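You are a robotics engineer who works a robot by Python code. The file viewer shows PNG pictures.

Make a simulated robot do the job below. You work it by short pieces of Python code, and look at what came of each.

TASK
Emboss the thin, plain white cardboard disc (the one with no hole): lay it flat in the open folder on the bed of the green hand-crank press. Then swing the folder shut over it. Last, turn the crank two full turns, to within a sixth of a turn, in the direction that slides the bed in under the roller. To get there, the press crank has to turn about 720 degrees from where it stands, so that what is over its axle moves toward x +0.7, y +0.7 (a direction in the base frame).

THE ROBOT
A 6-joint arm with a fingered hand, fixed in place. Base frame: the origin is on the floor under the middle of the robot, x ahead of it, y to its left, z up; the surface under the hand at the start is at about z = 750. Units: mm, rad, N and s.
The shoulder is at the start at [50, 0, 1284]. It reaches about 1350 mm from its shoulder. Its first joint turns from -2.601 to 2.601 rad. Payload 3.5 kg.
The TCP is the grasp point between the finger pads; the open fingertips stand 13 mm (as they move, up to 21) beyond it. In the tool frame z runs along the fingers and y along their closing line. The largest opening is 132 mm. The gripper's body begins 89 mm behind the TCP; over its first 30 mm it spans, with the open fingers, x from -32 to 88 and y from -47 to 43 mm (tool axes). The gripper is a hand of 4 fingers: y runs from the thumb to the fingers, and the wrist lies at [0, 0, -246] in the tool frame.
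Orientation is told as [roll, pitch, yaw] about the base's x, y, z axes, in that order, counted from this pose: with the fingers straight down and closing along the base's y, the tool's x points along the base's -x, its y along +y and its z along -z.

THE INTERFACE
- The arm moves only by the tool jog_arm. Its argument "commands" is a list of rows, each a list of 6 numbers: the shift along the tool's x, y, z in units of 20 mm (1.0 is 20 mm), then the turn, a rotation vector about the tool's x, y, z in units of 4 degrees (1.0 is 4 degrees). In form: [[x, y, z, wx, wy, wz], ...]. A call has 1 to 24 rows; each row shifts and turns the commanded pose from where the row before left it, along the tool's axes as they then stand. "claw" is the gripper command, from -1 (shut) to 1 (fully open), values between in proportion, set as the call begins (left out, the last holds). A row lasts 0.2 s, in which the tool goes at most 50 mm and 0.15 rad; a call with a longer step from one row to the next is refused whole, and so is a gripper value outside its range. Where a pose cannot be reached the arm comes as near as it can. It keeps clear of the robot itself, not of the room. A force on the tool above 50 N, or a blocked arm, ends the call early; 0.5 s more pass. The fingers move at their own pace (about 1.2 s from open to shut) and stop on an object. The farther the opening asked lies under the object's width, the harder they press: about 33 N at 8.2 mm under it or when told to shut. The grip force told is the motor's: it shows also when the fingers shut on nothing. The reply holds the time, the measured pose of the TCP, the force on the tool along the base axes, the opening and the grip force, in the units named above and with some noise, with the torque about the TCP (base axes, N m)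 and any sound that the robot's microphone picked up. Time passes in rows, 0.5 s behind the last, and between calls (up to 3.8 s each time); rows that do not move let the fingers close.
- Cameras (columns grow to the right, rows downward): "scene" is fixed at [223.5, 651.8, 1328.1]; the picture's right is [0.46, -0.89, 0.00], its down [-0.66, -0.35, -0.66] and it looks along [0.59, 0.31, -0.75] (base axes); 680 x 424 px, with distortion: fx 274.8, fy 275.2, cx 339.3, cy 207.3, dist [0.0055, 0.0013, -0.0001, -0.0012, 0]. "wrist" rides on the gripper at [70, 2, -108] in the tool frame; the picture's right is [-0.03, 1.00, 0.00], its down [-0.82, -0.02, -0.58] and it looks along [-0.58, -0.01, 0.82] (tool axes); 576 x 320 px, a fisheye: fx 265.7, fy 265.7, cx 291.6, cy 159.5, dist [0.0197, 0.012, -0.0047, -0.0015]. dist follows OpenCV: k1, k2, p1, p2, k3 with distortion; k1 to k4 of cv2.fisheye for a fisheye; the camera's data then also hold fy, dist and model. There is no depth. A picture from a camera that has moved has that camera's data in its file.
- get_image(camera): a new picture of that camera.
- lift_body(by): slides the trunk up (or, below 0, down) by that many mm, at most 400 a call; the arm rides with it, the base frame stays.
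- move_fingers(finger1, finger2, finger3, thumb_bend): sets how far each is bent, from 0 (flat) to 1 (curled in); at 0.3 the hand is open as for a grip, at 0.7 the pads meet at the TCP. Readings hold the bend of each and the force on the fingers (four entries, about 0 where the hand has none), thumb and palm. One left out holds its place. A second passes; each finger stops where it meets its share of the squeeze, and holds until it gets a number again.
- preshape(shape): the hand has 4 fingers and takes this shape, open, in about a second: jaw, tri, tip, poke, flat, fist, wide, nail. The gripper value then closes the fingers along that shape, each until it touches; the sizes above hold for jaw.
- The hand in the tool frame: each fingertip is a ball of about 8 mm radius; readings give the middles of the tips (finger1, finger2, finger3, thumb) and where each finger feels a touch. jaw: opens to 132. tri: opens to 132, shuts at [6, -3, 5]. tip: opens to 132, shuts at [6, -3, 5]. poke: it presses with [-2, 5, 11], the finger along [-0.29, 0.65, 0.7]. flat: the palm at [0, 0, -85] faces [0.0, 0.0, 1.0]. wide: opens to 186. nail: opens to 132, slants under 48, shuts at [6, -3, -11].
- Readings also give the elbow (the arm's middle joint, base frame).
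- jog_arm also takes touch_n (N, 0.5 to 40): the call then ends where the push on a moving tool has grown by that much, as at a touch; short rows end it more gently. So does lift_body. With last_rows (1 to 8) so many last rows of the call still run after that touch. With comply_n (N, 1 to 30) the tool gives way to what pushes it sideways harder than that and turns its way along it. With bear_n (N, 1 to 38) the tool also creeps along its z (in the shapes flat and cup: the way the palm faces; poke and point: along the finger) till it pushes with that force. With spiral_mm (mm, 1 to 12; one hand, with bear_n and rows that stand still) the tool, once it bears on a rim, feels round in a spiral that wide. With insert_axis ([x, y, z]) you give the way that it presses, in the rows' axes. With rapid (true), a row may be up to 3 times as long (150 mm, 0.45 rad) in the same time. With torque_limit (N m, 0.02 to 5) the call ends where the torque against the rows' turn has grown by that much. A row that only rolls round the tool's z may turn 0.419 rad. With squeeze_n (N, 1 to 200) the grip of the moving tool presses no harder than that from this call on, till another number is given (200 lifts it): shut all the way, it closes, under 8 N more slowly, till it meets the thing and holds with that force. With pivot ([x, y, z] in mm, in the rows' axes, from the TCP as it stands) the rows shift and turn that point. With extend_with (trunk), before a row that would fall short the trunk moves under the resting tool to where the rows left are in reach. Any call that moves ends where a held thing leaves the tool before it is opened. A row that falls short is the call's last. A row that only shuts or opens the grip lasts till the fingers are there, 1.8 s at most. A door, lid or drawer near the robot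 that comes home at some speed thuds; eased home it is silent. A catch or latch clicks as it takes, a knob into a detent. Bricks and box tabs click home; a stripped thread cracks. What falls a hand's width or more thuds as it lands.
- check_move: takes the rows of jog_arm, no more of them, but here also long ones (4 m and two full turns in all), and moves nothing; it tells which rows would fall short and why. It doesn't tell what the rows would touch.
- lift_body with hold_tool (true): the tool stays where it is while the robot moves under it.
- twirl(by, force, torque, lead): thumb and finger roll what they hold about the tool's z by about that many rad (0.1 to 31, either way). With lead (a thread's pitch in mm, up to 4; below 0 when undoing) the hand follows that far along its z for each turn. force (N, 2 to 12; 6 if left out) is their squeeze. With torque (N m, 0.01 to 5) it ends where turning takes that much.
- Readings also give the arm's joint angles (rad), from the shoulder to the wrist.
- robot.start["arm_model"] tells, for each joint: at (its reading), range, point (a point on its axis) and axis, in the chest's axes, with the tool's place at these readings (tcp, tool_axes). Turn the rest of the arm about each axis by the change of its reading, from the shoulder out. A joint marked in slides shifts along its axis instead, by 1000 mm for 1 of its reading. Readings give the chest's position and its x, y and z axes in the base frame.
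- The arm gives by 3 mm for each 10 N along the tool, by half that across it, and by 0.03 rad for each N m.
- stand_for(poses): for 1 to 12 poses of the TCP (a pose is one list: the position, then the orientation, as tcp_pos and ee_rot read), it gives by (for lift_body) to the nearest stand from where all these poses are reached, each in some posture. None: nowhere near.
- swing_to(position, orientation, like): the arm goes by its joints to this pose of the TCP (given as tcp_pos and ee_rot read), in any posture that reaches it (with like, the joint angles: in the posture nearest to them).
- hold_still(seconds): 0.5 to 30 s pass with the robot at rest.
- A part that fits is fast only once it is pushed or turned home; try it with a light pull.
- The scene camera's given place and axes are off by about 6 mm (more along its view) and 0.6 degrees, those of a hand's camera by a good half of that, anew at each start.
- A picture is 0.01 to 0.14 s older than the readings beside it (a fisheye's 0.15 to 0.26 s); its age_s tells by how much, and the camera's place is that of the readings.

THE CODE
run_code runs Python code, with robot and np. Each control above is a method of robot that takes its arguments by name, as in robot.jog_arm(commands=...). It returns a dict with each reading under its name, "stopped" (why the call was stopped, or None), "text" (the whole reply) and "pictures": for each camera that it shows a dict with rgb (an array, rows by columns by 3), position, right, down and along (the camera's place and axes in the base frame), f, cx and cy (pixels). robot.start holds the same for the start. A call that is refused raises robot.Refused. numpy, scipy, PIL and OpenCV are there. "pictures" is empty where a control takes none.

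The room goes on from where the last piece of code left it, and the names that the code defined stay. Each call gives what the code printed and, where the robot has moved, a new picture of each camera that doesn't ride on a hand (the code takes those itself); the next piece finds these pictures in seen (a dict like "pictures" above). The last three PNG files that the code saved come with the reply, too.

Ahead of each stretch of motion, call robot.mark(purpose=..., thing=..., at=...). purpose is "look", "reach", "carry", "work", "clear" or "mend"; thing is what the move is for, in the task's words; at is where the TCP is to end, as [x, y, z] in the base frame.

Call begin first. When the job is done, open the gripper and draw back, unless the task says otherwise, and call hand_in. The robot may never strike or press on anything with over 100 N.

Request:
begin()

```text
The code runs in /workdir/runs/start0.
clock: 0.0
tcp_pos: [775.9, 582.3, 1038.0]
ee_rot: [0.0, 0.001, 0.0]
force: [0.2, 0.3, -0.3]
wrist_torque: [0.0, 0.01, 0.0]
opening: 132.1
gripper_force: 0.0
shape: jaw
bend: [0.3, 0.3, 0.3, 0.3]
finger forces: [0.0, 0.0, 0.0, 0.0, 0.0, 0.0]
fingertips: [[18.4, 73.7, 5.7], [-17.5, 74.1, 5.0], [-18.6, -74.0, 6.0], [18.4, -74.1, 5.5]]
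joint angles: [-0.675, 0.0, 0.197, 0.251, 0.0, -1.571, -0.895]
elbow: [697.9, 517.1, 1284.6]
trunk travel left (down, up): [-949.0, 21.0]
chest position: [0.6, -0.2, 1284.3]
chest axes: [[1.0, 0.0, 0.0], [0.0, 1.0, 0.0], [0.0, 0.0, 1.0]]
at 0 s; pictures: scene
```

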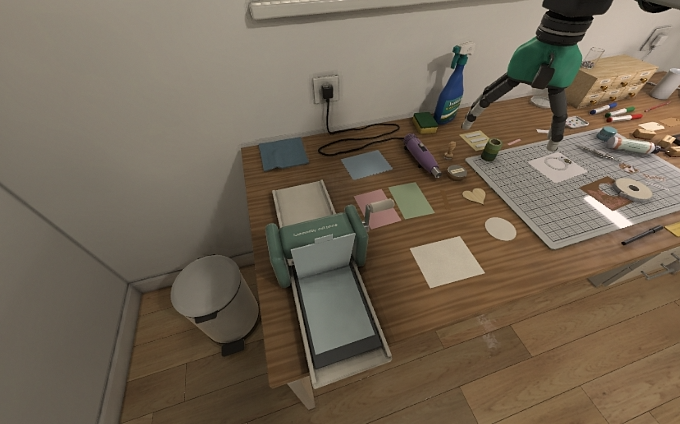

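```python
import numpy as np, cv2, json
from PIL import Image
for k,v in robot.start.items():
    if k not in ('pictures',): print(k, v)
p=robot.start['pictures']
for c in p:
    print(c,{k:v for k,v in p[c].items() if k!='rgb'})
s=robot.get_image(camera='scene'); w=robot.get_image(camera='wrist')
print(s.keys()); print(w['text'])
S0=s['pictures']['scene']; W0=w['pictures']['wrist']
print({k:v for k,v in W0.items() if k!='rgb'})
Image.fromarray(S0['rgb']).resize((2040,1272),Image.LANCZOS).save('s.png')
Image.fromarray(W0['rgb']).resize((1728,960),Image.LANCZOS).save('w.png')
```

```text
stopped None
text clock: 0.0
tcp_pos: [775.9, 582.3, 1038.0]
ee_rot: [0.0, 0.001, 0.0]
force: [0.2, 0.3, -0.3]
wrist_torque: [0.0, 0.01, 0.0]
opening: 132.1
gripper_force: 0.0
shape: jaw
bend: [0.3, 0.3, 0.3, 0.3]
finger forces: [0.0, 0.0, 0.0, 0.0, 0.0, 0.0]
fingertips: [[18.4, 73.7, 5.7], [-17.5, 74.1, 5.0], [-18.6, -74.0, 6.0], [18.4, -74.1, 5.5]]
joint angles: [-0.675, 0.0, 0.197, 0.251, 0.0, -1.571, -0.895]
elbow: [697.9, 517.1, 1284.6]
trunk travel left (down, up): [-949.0, 21.0]
chest position: [0.6, -0.2, 1284.3]
chest axes: [[1.0, 0.0, 0.0], [0.0, 1.0, 0.0], [0.0, 0.0, 1.0]]
clock 0.0
tcp_pos [775.9, 582.3, 1038.0]
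ee_rot [0.0, 0.001, 0.0]
force [0.2, 0.3, -0.3]
wrist_torque [0.0, 0.01, 0.0]
opening 132.1
gripper_force 0.0
shape jaw
bend [0.3, 0.3, 0.3, 0.3]
finger forces [0.0, 0.0, 0.0, 0.0, 0.0, 0.0]
fingertips [[18.4, 73.7, 5.7], [-17.5, 74.1, 5.0], [-18.6, -74.0, 6.0], [18.4, -74.1, 5.5]]
joint angles [-0.675, 0.0, 0.197, 0.251, 0.0, -1.571, -0.895]
elbow [697.9, 517.1, 1284.6]
trunk travel left (down, up) [-949.0, 21.0]
chest position [0.6, -0.2, 1284.3]
chest axes [[1.0, 0.0, 0.0], [0.0, 1.0, 0.0], [0.0, 0.0, 1.0]]
arm_model {'at': [-0.67544, 0.0, 0.19775, 0.25185, -0.00017, -1.5708, -0.89535], 'range': [[-2.56563, 2.56563], [0.0, 0.0], [0.0, 0.31416], [0.0, 0.31416], [-2.86234, 2.86234], [-2.00713, 2.00713], [-3.00197, 3.00197]], 'point': [[50.0, 0.0, -110.0], [50.0, 0.0, 0.0], [485.3, 348.8, 0.0], [697.4, 518.7, 0.0], [697.4, 518.7, 0.0], [775.5, 581.3, 0.0], [775.5, 581.3, -65.0]], 'axis': [[0.0, 0.0, -1.0], [0.0, 0.0, 0.0], [0.7804, 0.6253, 0.0], [0.7804, 0.6253, 0.0], [0.7804, 0.6253, 0.0], [0.6253, -0.7804, 0.0001], [0.0, -0.0001, -1.0]], 'slides': [False, False, True, True, False, False, False], 'tcp': [775.5, 581.2, -246.4], 'tool_axes': [[-1.0, 0.0, 0.0], [0.0, 1.0, -0.0001], [0.0, -0.0001, -1.0]]}
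scene {'position': array([ 223.5,  651.8, 1328.1]), 'right': array([ 0.4649, -0.8854,  0.    ]), 'down': array([-0.6636, -0.3484, -0.662 ]), 'along': array([ 0.5861,  0.3077, -0.7495]), 'f': 274.8, 'cx': 339.3, 'cy': 207.3, 'fy': 275.2, 'dist': array([ 0.0055,  0.0013, -0.0001, -0.0012,  0.    ]), 'model': 'radial', 'age_s': 0.046}
wrist {'position': array([ 705.8,  582.7, 1146.1]), 'right': array([ 2.510e-02,  9.997e-01, -1.000e-04]), 'down': array([ 0.816 , -0.0204,  0.5777]), 'along': array([ 0.5775, -0.0146, -0.8163]), 'f': 265.7, 'cx': 291.6, 'cy': 159.5, 'fy': 265.7, 'dist': array([ 0.0197,  0.012 , -0.0047, -0.0015]), 'model': 'fisheye', 'age_s': 0.238}
dict_keys(['stopped', 'text', 'taken', 'pictures'])
taken
{'position': array([ 705.8,  582.7, 1146.1]), 'right': array([ 2.510e-02,  9.997e-01, -1.000e-04]), 'down': array([ 0.816 , -0.0204,  0.5777]), 'along': array([ 0.5775, -0.0146, -0.8163]), 'f': 265.7, 'cx': 291.6, 'cy': 159.5, 'fy': 265.7, 'dist': array([ 0.0197,  0.012 , -0.0047, -0.0015]), 'model': 'fisheye', 'age_s': 0.238}
at 0 s; pictures: w.png
```

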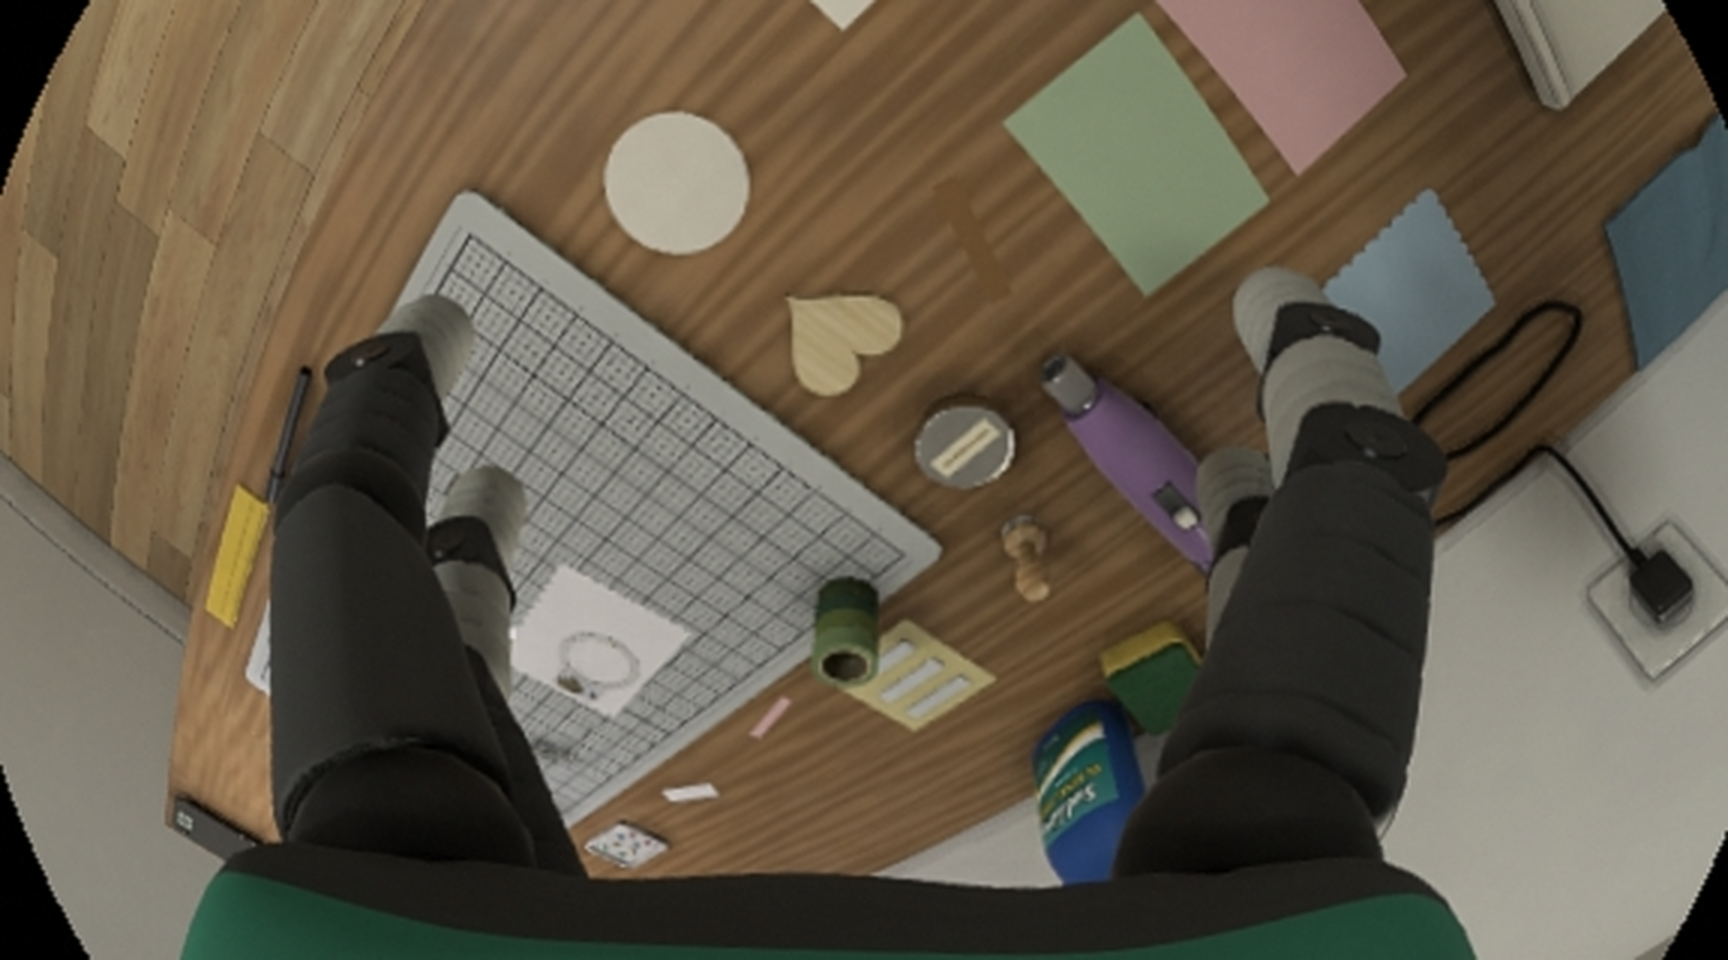

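View /workdir/runs/start0/s.png

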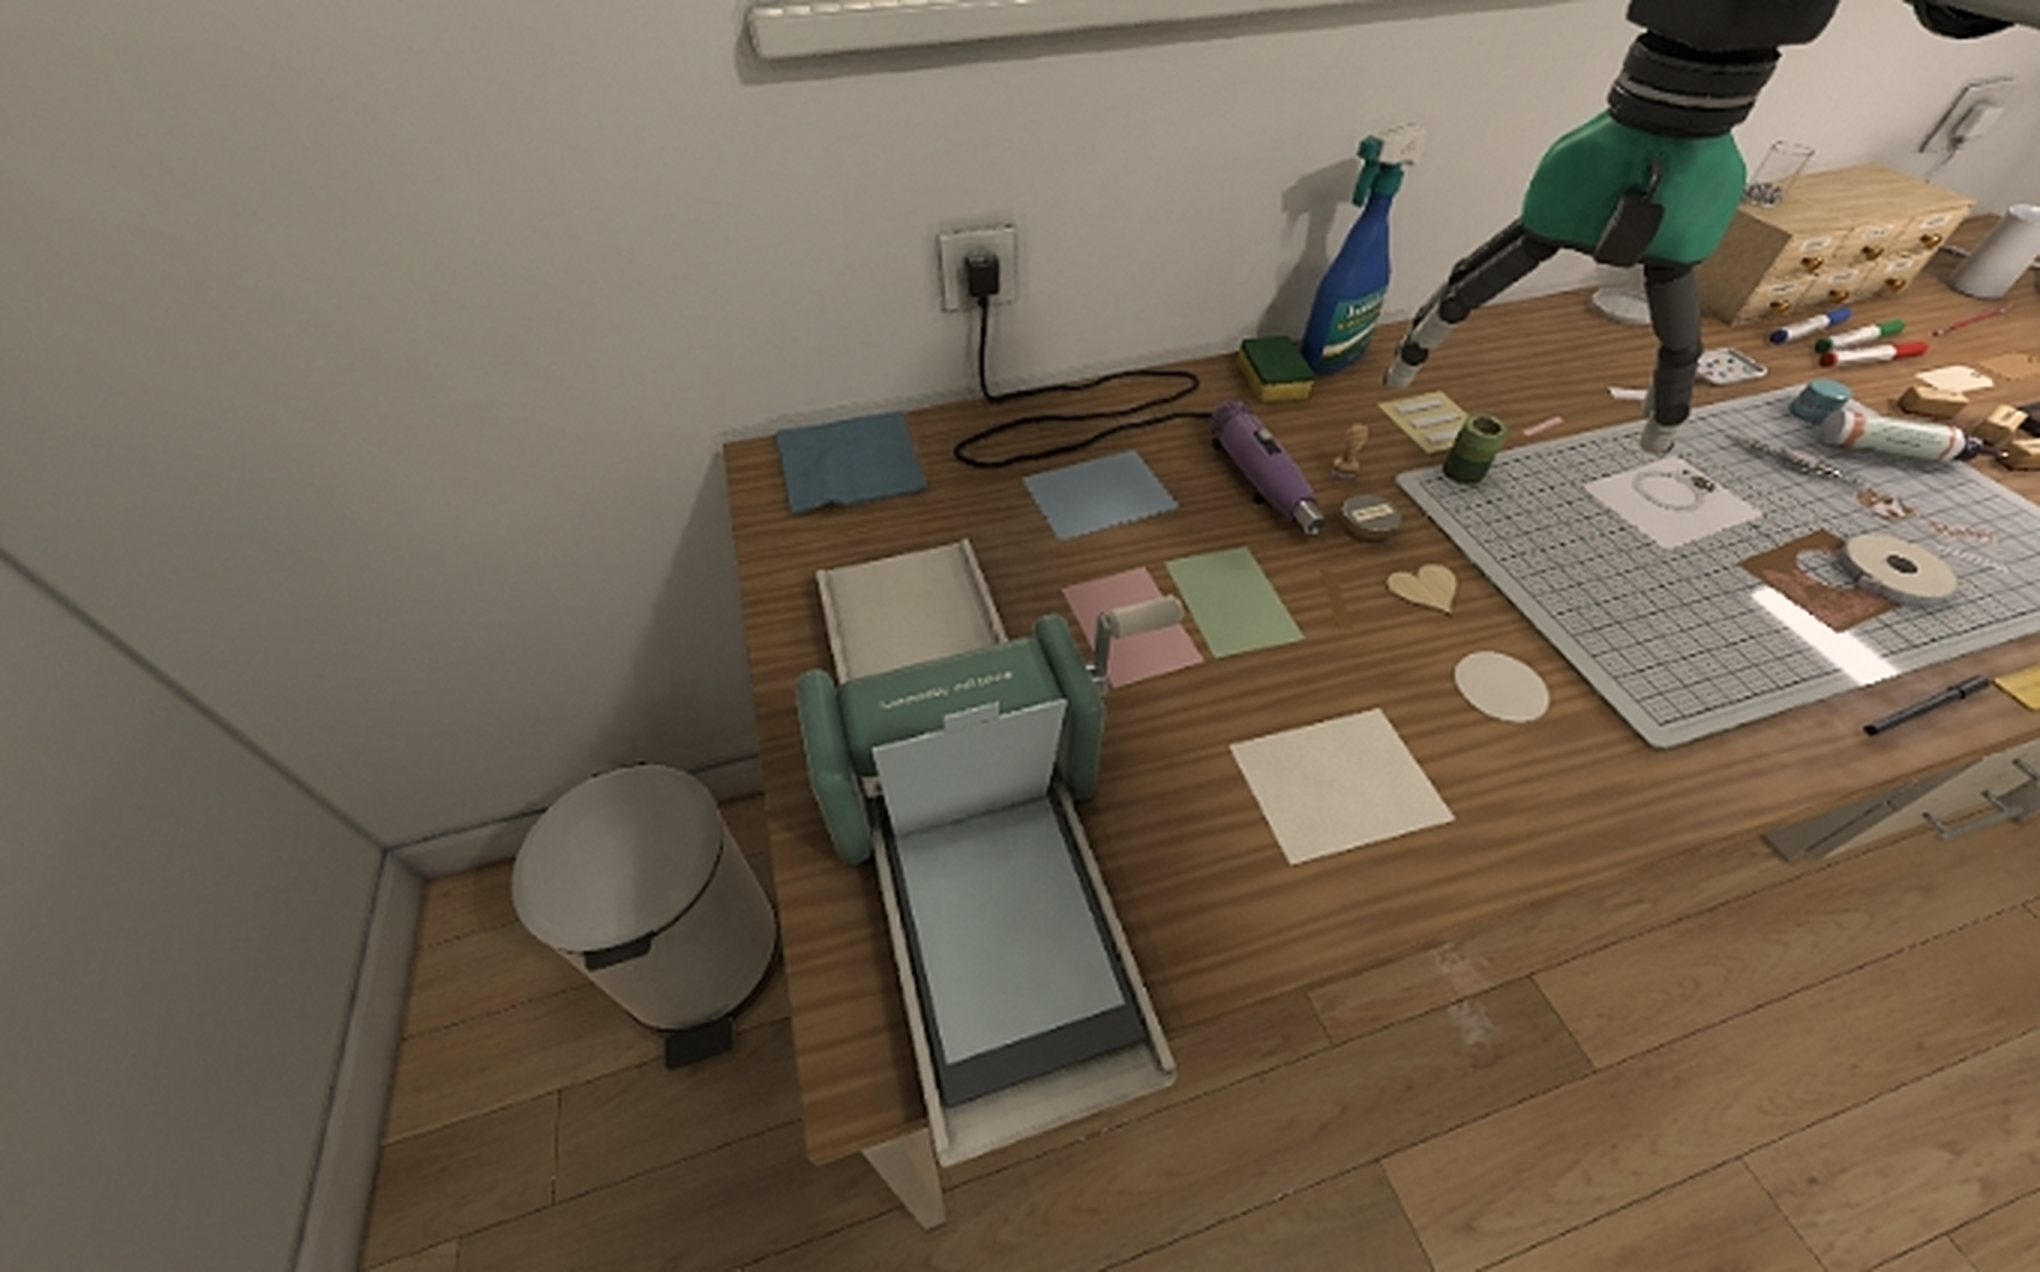

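```python
from scipy.spatial.transform import Rotation as Rot
from scipy.optimize import least_squares
np.set_printoptions(precision=2,suppress=True,linewidth=150)
def Kof(c): return np.array([[c['f'],0,c['cx']],[0,c.get('fy',c['f']),c['cy']],[0,0,1.]])
def Rof(c):
    M=np.array([c['right'],c['down'],c['along']],float).T
    u,s,vt=np.linalg.svd(M); return u@vt
def ray(c,uv):
    uv=np.array(uv,float).reshape(-1,1,2)
    if c['model']=='fisheye':
        x=(uv[:,0,0]-c['cx'])/c['f']; y=(uv[:,0,1]-c['cy'])/c['fy']
        rd=np.hypot(x,y); th=rd.copy(); k=c['dist']
        for i in range(20): th=rd/(1+k[0]*th**2+k[1]*th**4+k[2]*th**6+k[3]*th**8)
        s=np.sin(th)/np.maximum(rd,1e-9)
        d=np.c_[x*s,y*s,np.cos(th)]
    else:
        n=cv2.undistortPoints(uv,Kof(c),np.array(c['dist'],float)).reshape(-1,2)
        d=np.c_[n,np.ones(len(n))]
    d=d@Rof(c).T
    return d/np.linalg.norm(d,axis=1,keepdims=True)
def onz(c,uv,z):
    d=ray(c,uv); t=(z-c['position'][2])/d[:,2]
    return c['position']+d*t[:,None]
def onplane(c,uv,p0,n):
    d=ray(c,uv); t=((np.array(p0)-c['position'])@n)/(d@n)
    return c['position']+d*t[:,None]
def proj(c,P):
    P=(np.array(P,float).reshape(-1,3)-c['position'])@Rof(c)
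    if c['model']=='fisheye':
        r=np.hypot(P[:,0],P[:,1]); th=np.arctan2(r,P[:,2]); k=c['dist']
        rd=th*(1+k[0]*th**2+k[1]*th**4+k[2]*th**6+k[3]*th**8)
        return np.c_[c['cx']+c['f']*rd*P[:,0]/np.maximum(r,1e-9),c['cy']+c['fy']*rd*P[:,1]/np.maximum(r,1e-9)]
    return cv2.projectPoints(P,np.zeros(3),np.zeros(3),Kof(c),np.array(c['dist'],float))[0].reshape(-1,2)
def tri(obs):
    A=np.zeros((3,3));b=np.zeros(3)
    for c,uv in obs:
        d=ray(c,uv)[0]; M=np.eye(3)-np.outer(d,d); A+=M; b+=M@c['position']
    X=np.linalg.solve(A,b)
    return X,[np.linalg.norm(np.cross(X-c['position'],ray(c,uv)[0])).round(1) for c,uv in obs]
def snap(cam,n=5):
    L=[robot.get_image(camera=cam)['pictures'][cam] for i in range(n)]
    c=dict(L[-1]); c['rgb']=np.mean([l['rgb'].astype(float) for l in L],0).round().astype(np.uint8)
    for k in ('position','right','down','along'): c[k]=np.mean([l[k] for l in L],0)
    return c
from PIL import ImageDraw
def zoom(c,box,k,name,grid=10,pts=None,gamma=0.8):
    x0,y0,x1,y1=box
    im=(255*(c['rgb']/255.)**gamma).astype(np.uint8)
    I=Image.fromarray(im).crop(box).resize(((x1-x0)*k,(y1-y0)*k),Image.BICUBIC)
    D=ImageDraw.Draw(I)
    if grid:
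        for x in range((x0//grid+1)*grid,x1,grid):
            X=(x-x0+.5)*k; D.line([(X,0),(X,8)],fill=(255,255,0)); D.text((X-8,10),str(x),fill=(255,255,0))
        for y in range((y0//grid+1)*grid,y1,grid):
            Y=(y-y0+.5)*k; D.line([(0,Y),(8,Y)],fill=(255,255,0)); D.text((10,Y-5),str(y),fill=(255,255,0))
    if pts is not None:
        for u,v in pts:
            X=(u-x0+.5)*k;Y=(v-y0+.5)*k; D.ellipse([X-2,Y-2,X+2,Y+2],fill=(255,0,0))
    I.save(name)
S0=snap('scene',8); W0=snap('wrist',8)
zoom(S0,(255,170,415,300),10,'a.png')
zoom(S0,(260,250,410,400),9,'b.png')
zoom(S0,(400,170,560,300),10,'c.png')
```

```text
at 0 s; pictures: a.png, b.png, c.png
```

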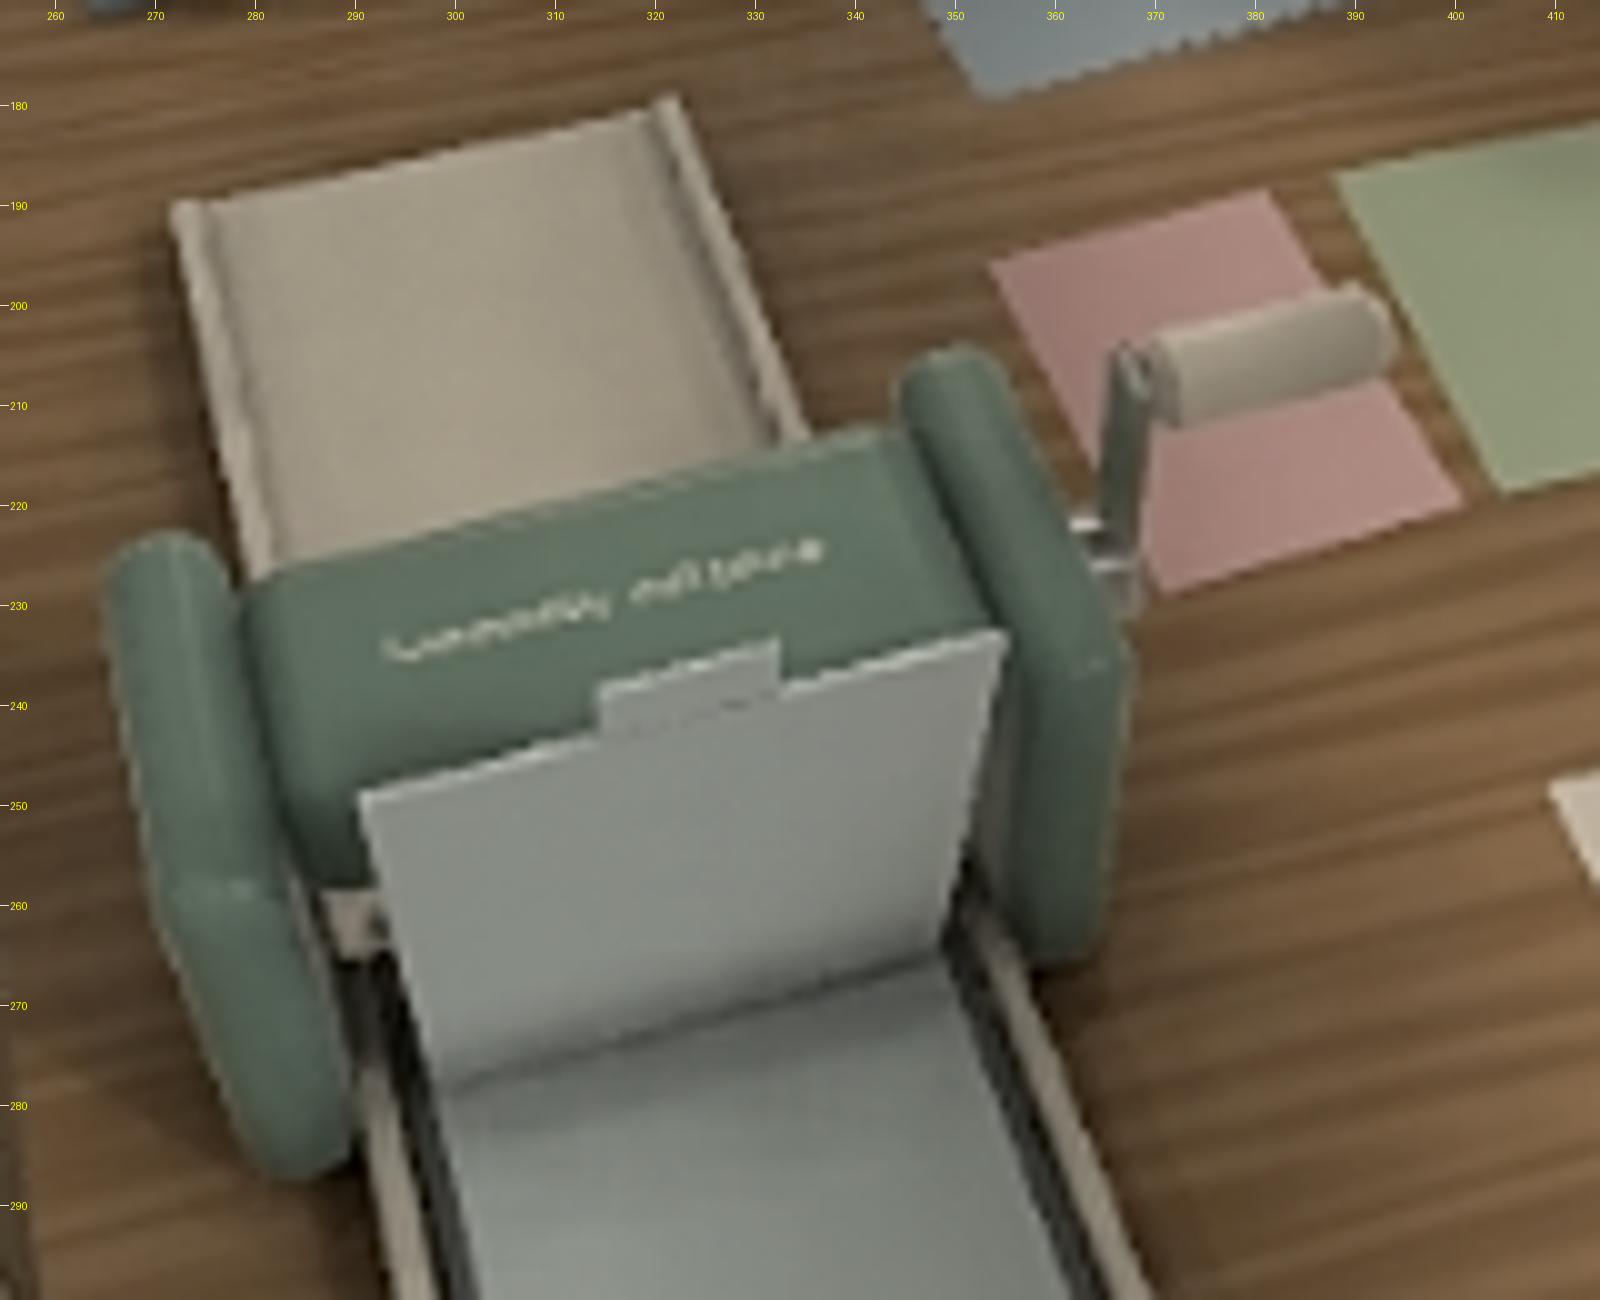

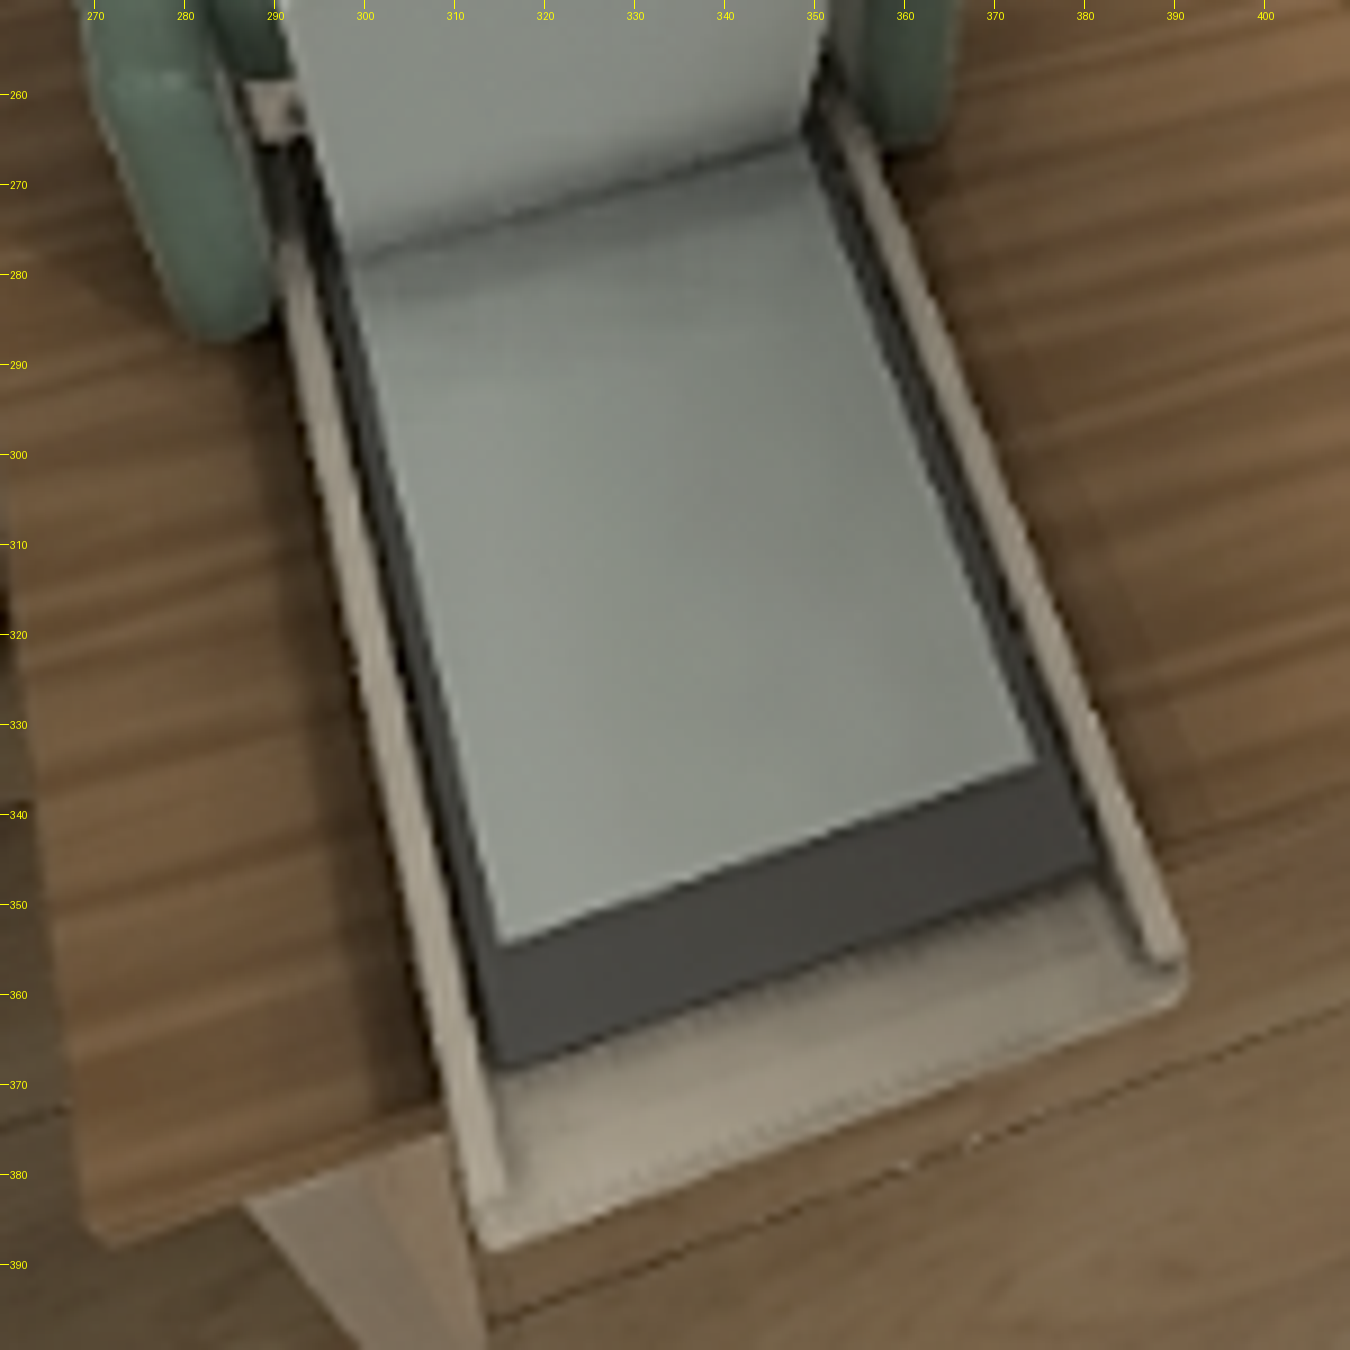

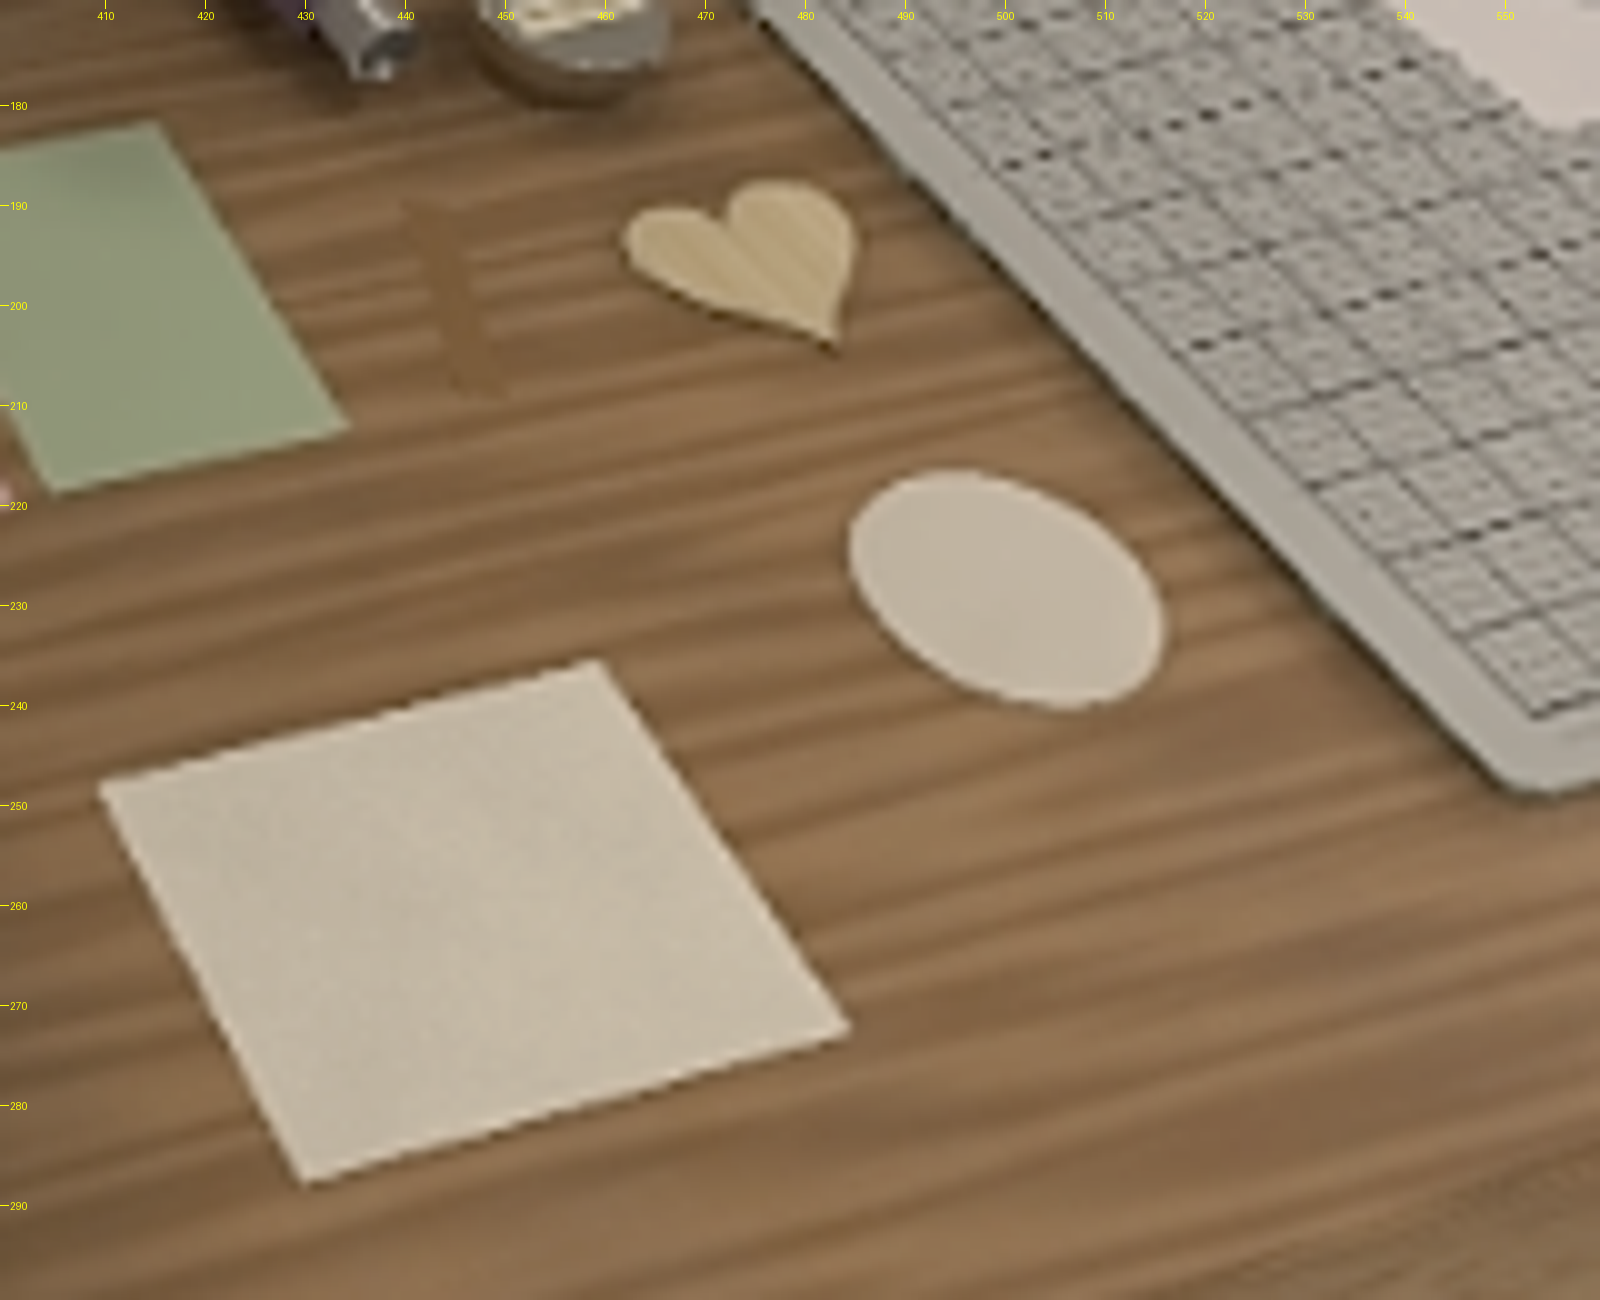

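```python
def w3(x,y): return ((x+.5)/3-.5,(y+.5)/3-.5)
pairs={'green1':((388,186.7),w3(1268,201)),'green2':((415.3,181.5),w3(1146,296)),'green3':((434.7,212.3),w3(1003,123)),'green4':((404.7,219),w3(1141,11)),
'pink':((353.2,195.7),w3(1407,75)),'pink2':((381.3,188.3),w3(1299,176)),'white':((459.3,235.2),w3(843,31)),'heart':((483.3,204.3),w3(787,296)),'tray':((322,179),w3(1558,105))}
for k,(a,b) in pairs.items():
    print(k,tri([(S0,a),(W0,b)]),onz(S0,a,750),onz(W0,b,750))
def discfit(c,seed,z,thr=None,box=30):
    k=8
    x0,y0=int(seed[0])-box,int(seed[1])-box
    x0=max(x0,0);y0=max(y0,0)
    im=c['rgb'][y0:y0+2*box,x0:x0+2*box,2].astype(np.float32)
    im=cv2.resize(im,None,fx=k,fy=k,interpolation=cv2.INTER_CUBIC)
    sx,sy=int((seed[0]-x0)*k),int((seed[1]-y0)*k)
    if thr is None: thr=(im[sy,sx]+np.percentile(im,20))/2
    n,l=cv2.connectedComponents((im>thr).astype(np.uint8))
    m=(l==l[sy,sx]).astype(np.uint8)
    ct=max(cv2.findContours(m,cv2.RETR_EXTERNAL,cv2.CHAIN_APPROX_NONE)[0],key=len)[:,0,:]
    uv=(ct+.5)/k-.5+[x0,y0]
    P=onz(c,uv,z)[:,:2]
    r=least_squares(lambda p:np.linalg.norm(P-p[:2],axis=1)-p[2],[*P.mean(0),30],loss='soft_l1')
    return r.x,np.std(r.fun)
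print(discfit(S0,(500,228),751),discfit(W0,(225,60),751,box=35))
def top(c,z,xr,yr,k,name,U=None):
    xs=np.arange(xr[1],xr[0],-1/k); ys=np.arange(yr[1],yr[0],-1/k)
    X,Y=np.meshgrid(xs,ys,indexing='ij')
    P=np.c_[X.ravel(),Y.ravel(),np.full(X.size,z)]
    if U is not None: P=P@U.T
    uv=proj(c,P).reshape(*X.shape,2).astype(np.float32)
    im=cv2.remap(c['rgb'],uv[...,0],uv[...,1],cv2.INTER_CUBIC)
    I=Image.fromarray((255*(im/255.)**.8).astype(np.uint8)); D=ImageDraw.Draw(I)
    st=50 if xr[1]-xr[0]>300 else 20
    for x in range(int(np.ceil(xr[0]/st))*st,int(xr[1]),st):
        D.line([(0,(xr[1]-x)*k),(I.size[0],(xr[1]-x)*k)],fill=(255,255,0)); D.text((2,(xr[1]-x)*k),str(x),fill=(255,255,0))
    for y in range(int(np.ceil(yr[0]/st))*st,int(yr[1]),st):
        D.line([((yr[1]-y)*k,0),((yr[1]-y)*k,I.size[1])],fill=(255,255,0)); D.text(((yr[1]-y)*k+2,2),str(y),fill=(255,255,0))
    I.save(name)
top(S0,750,(200,1100),(200,1350),1.3,'a.png')
print(onz(S0,[(269,386),(241,148),(287,382),(395,344),(679,246)],750))
```

```text
green1 (array([808.36, 792.79, 754.94]), [np.float64(4.1), np.float64(4.1)]) [[816.69 797.85 750.  ]] [[807.93 791.02 750.  ]]
green2 (array([864.72, 727.51, 758.36]), [np.float64(3.6), np.float64(3.6)]) [[876.88 732.03 750.  ]] [[866.5  726.84 750.  ]]
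green3 (array([773.48, 644.62, 757.64]), [np.float64(2.7), np.float64(2.7)]) [[781.85 647.13 750.  ]] [[774.19 643.13 750.  ]]
green4 (array([714.95, 710.11, 755.16]), [np.float64(2.3), np.float64(2.3)]) [[720.51 712.82 750.  ]] [[714.52 709.44 750.  ]]
pink (array([728.63, 869.35, 752.97]), [np.float64(3.8), np.float64(3.8)]) [[734.31 874.21 750.  ]] [[727.51 867.05 750.  ]]
pink2 (array([792.46, 808.25, 755.66]), [np.float64(3.5), np.float64(3.5)]) [[800.96 813.13 750.  ]] [[792.26 807.64 750.  ]]
white (array([727.86, 569.42, 757.32]), [np.float64(2.4), np.float64(2.4)]) [[734.56 570.81 750.  ]] [[727.99 566.71 750.  ]]
heart (array([859.56, 534.49, 763.98]), [np.float64(1.4), np.float64(1.4)]) [[875.33 532.99 750.  ]] [[865.09 531.32 750.  ]]
tray (array([724.64, 969.28, 775.67]), [np.float64(5.9), np.float64(5.9)]) [[753.78 990.51 750.  ]] [[723.7 987.6 750. ]]
(array([806.87, 480.97,  38.16]), np.float64(0.36626382759372644)) (array([799.68, 478.47,  37.62]), np.float64(0.1916993834790001))
[[ 242.35  802.69  750.  ]
 [ 759.52 1316.97  750.  ]
 [ 262.14  777.82  750.  ]
 [ 411.79  627.81  750.  ]
 [ 954.2    83.38  750.  ]]
at 0 s; pictures: a.png
```

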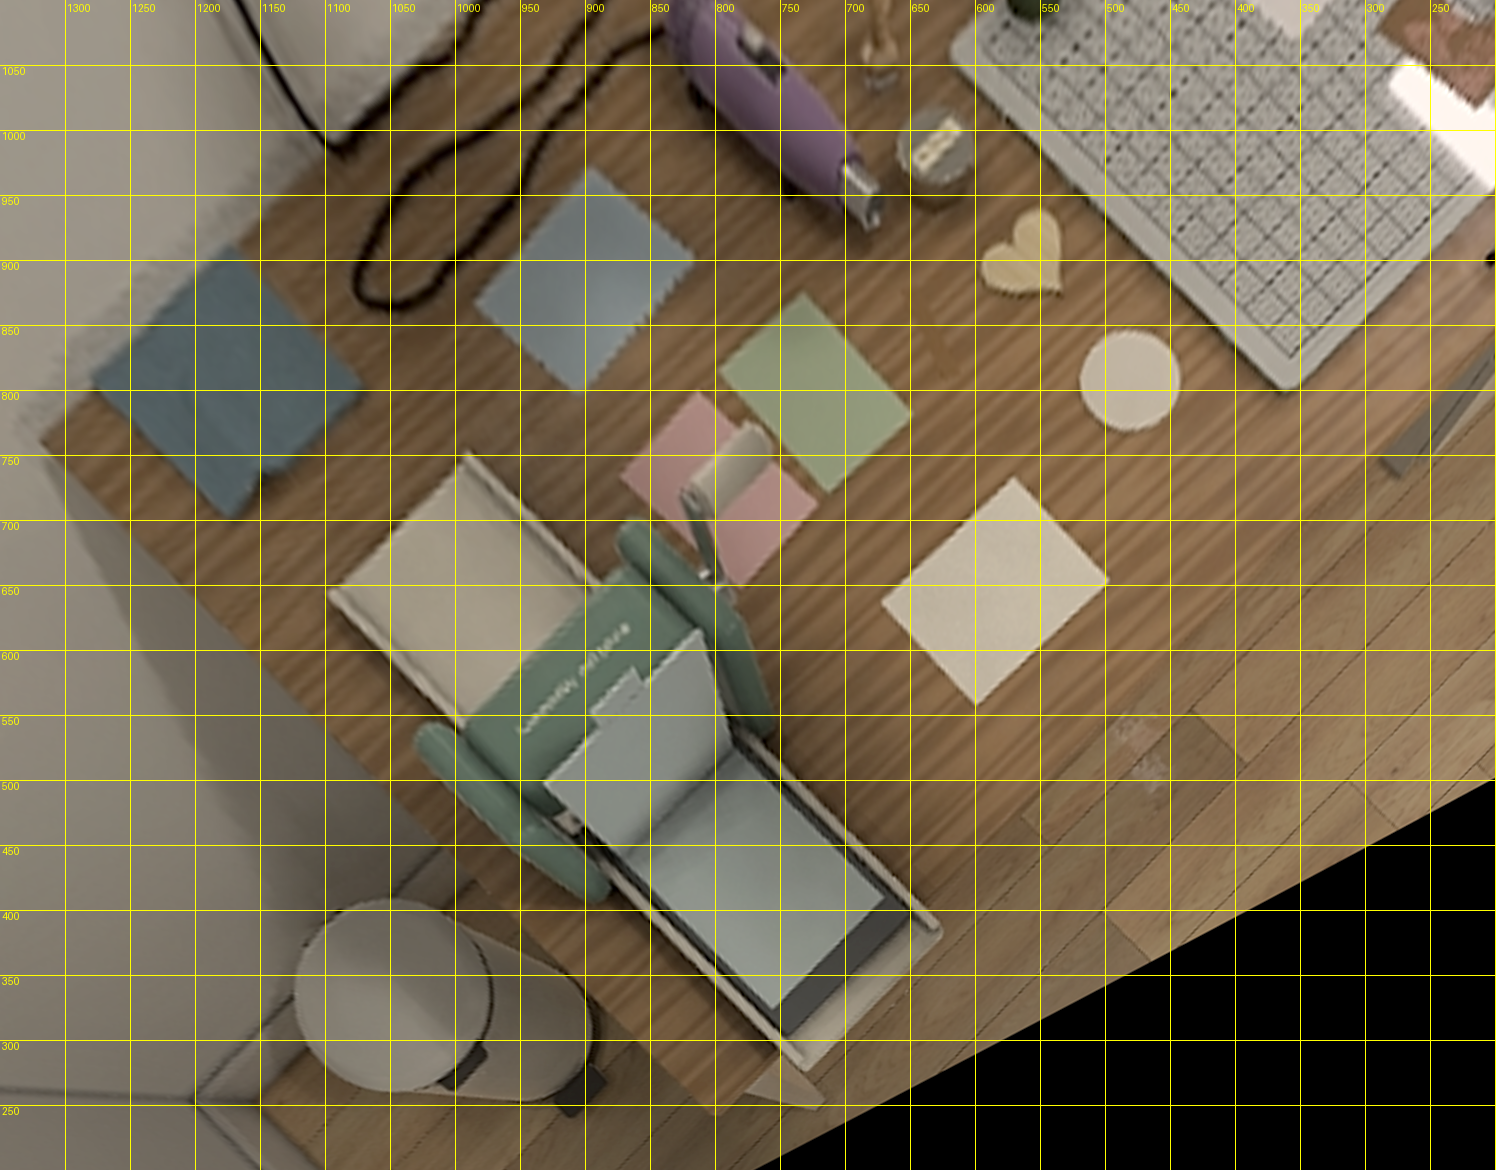

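```python
def mkU(a):
    a=np.radians(a); return np.array([[np.cos(a),-np.sin(a),0],[np.sin(a),np.cos(a),0],[0,0,1]])
U=mkU(45)
top(S0,750,(650,1150),(-600,450),1.6,'a.png',U)
top(W0,750,(650,1150),(-600,450),1.6,'b.png',U)
for z in (760,770,780,790):
    print(z,(onz(S0,[(298.5,279),(349,265.5),(375,334),(315,354.5)],z)@U)[:,:2].ravel())
print('tray far',tri([(S0,(322,179)),(W0,w3(1558,105))])[0]@U)
```

```text
760 [920.79 304.52 919.24 185.68 761.33 185.08 761.14 305.99]
770 [915.48 304.5  913.96 187.74 758.82 187.15 758.63 305.93]
780 [910.16 304.47 908.67 189.8  756.31 189.22 756.13 305.88]
790 [904.85 304.44 903.39 191.86 753.81 191.3  753.63 305.82]
tray far [1197.79  172.99  775.67]
at 0 s; pictures: a.png, b.png
```

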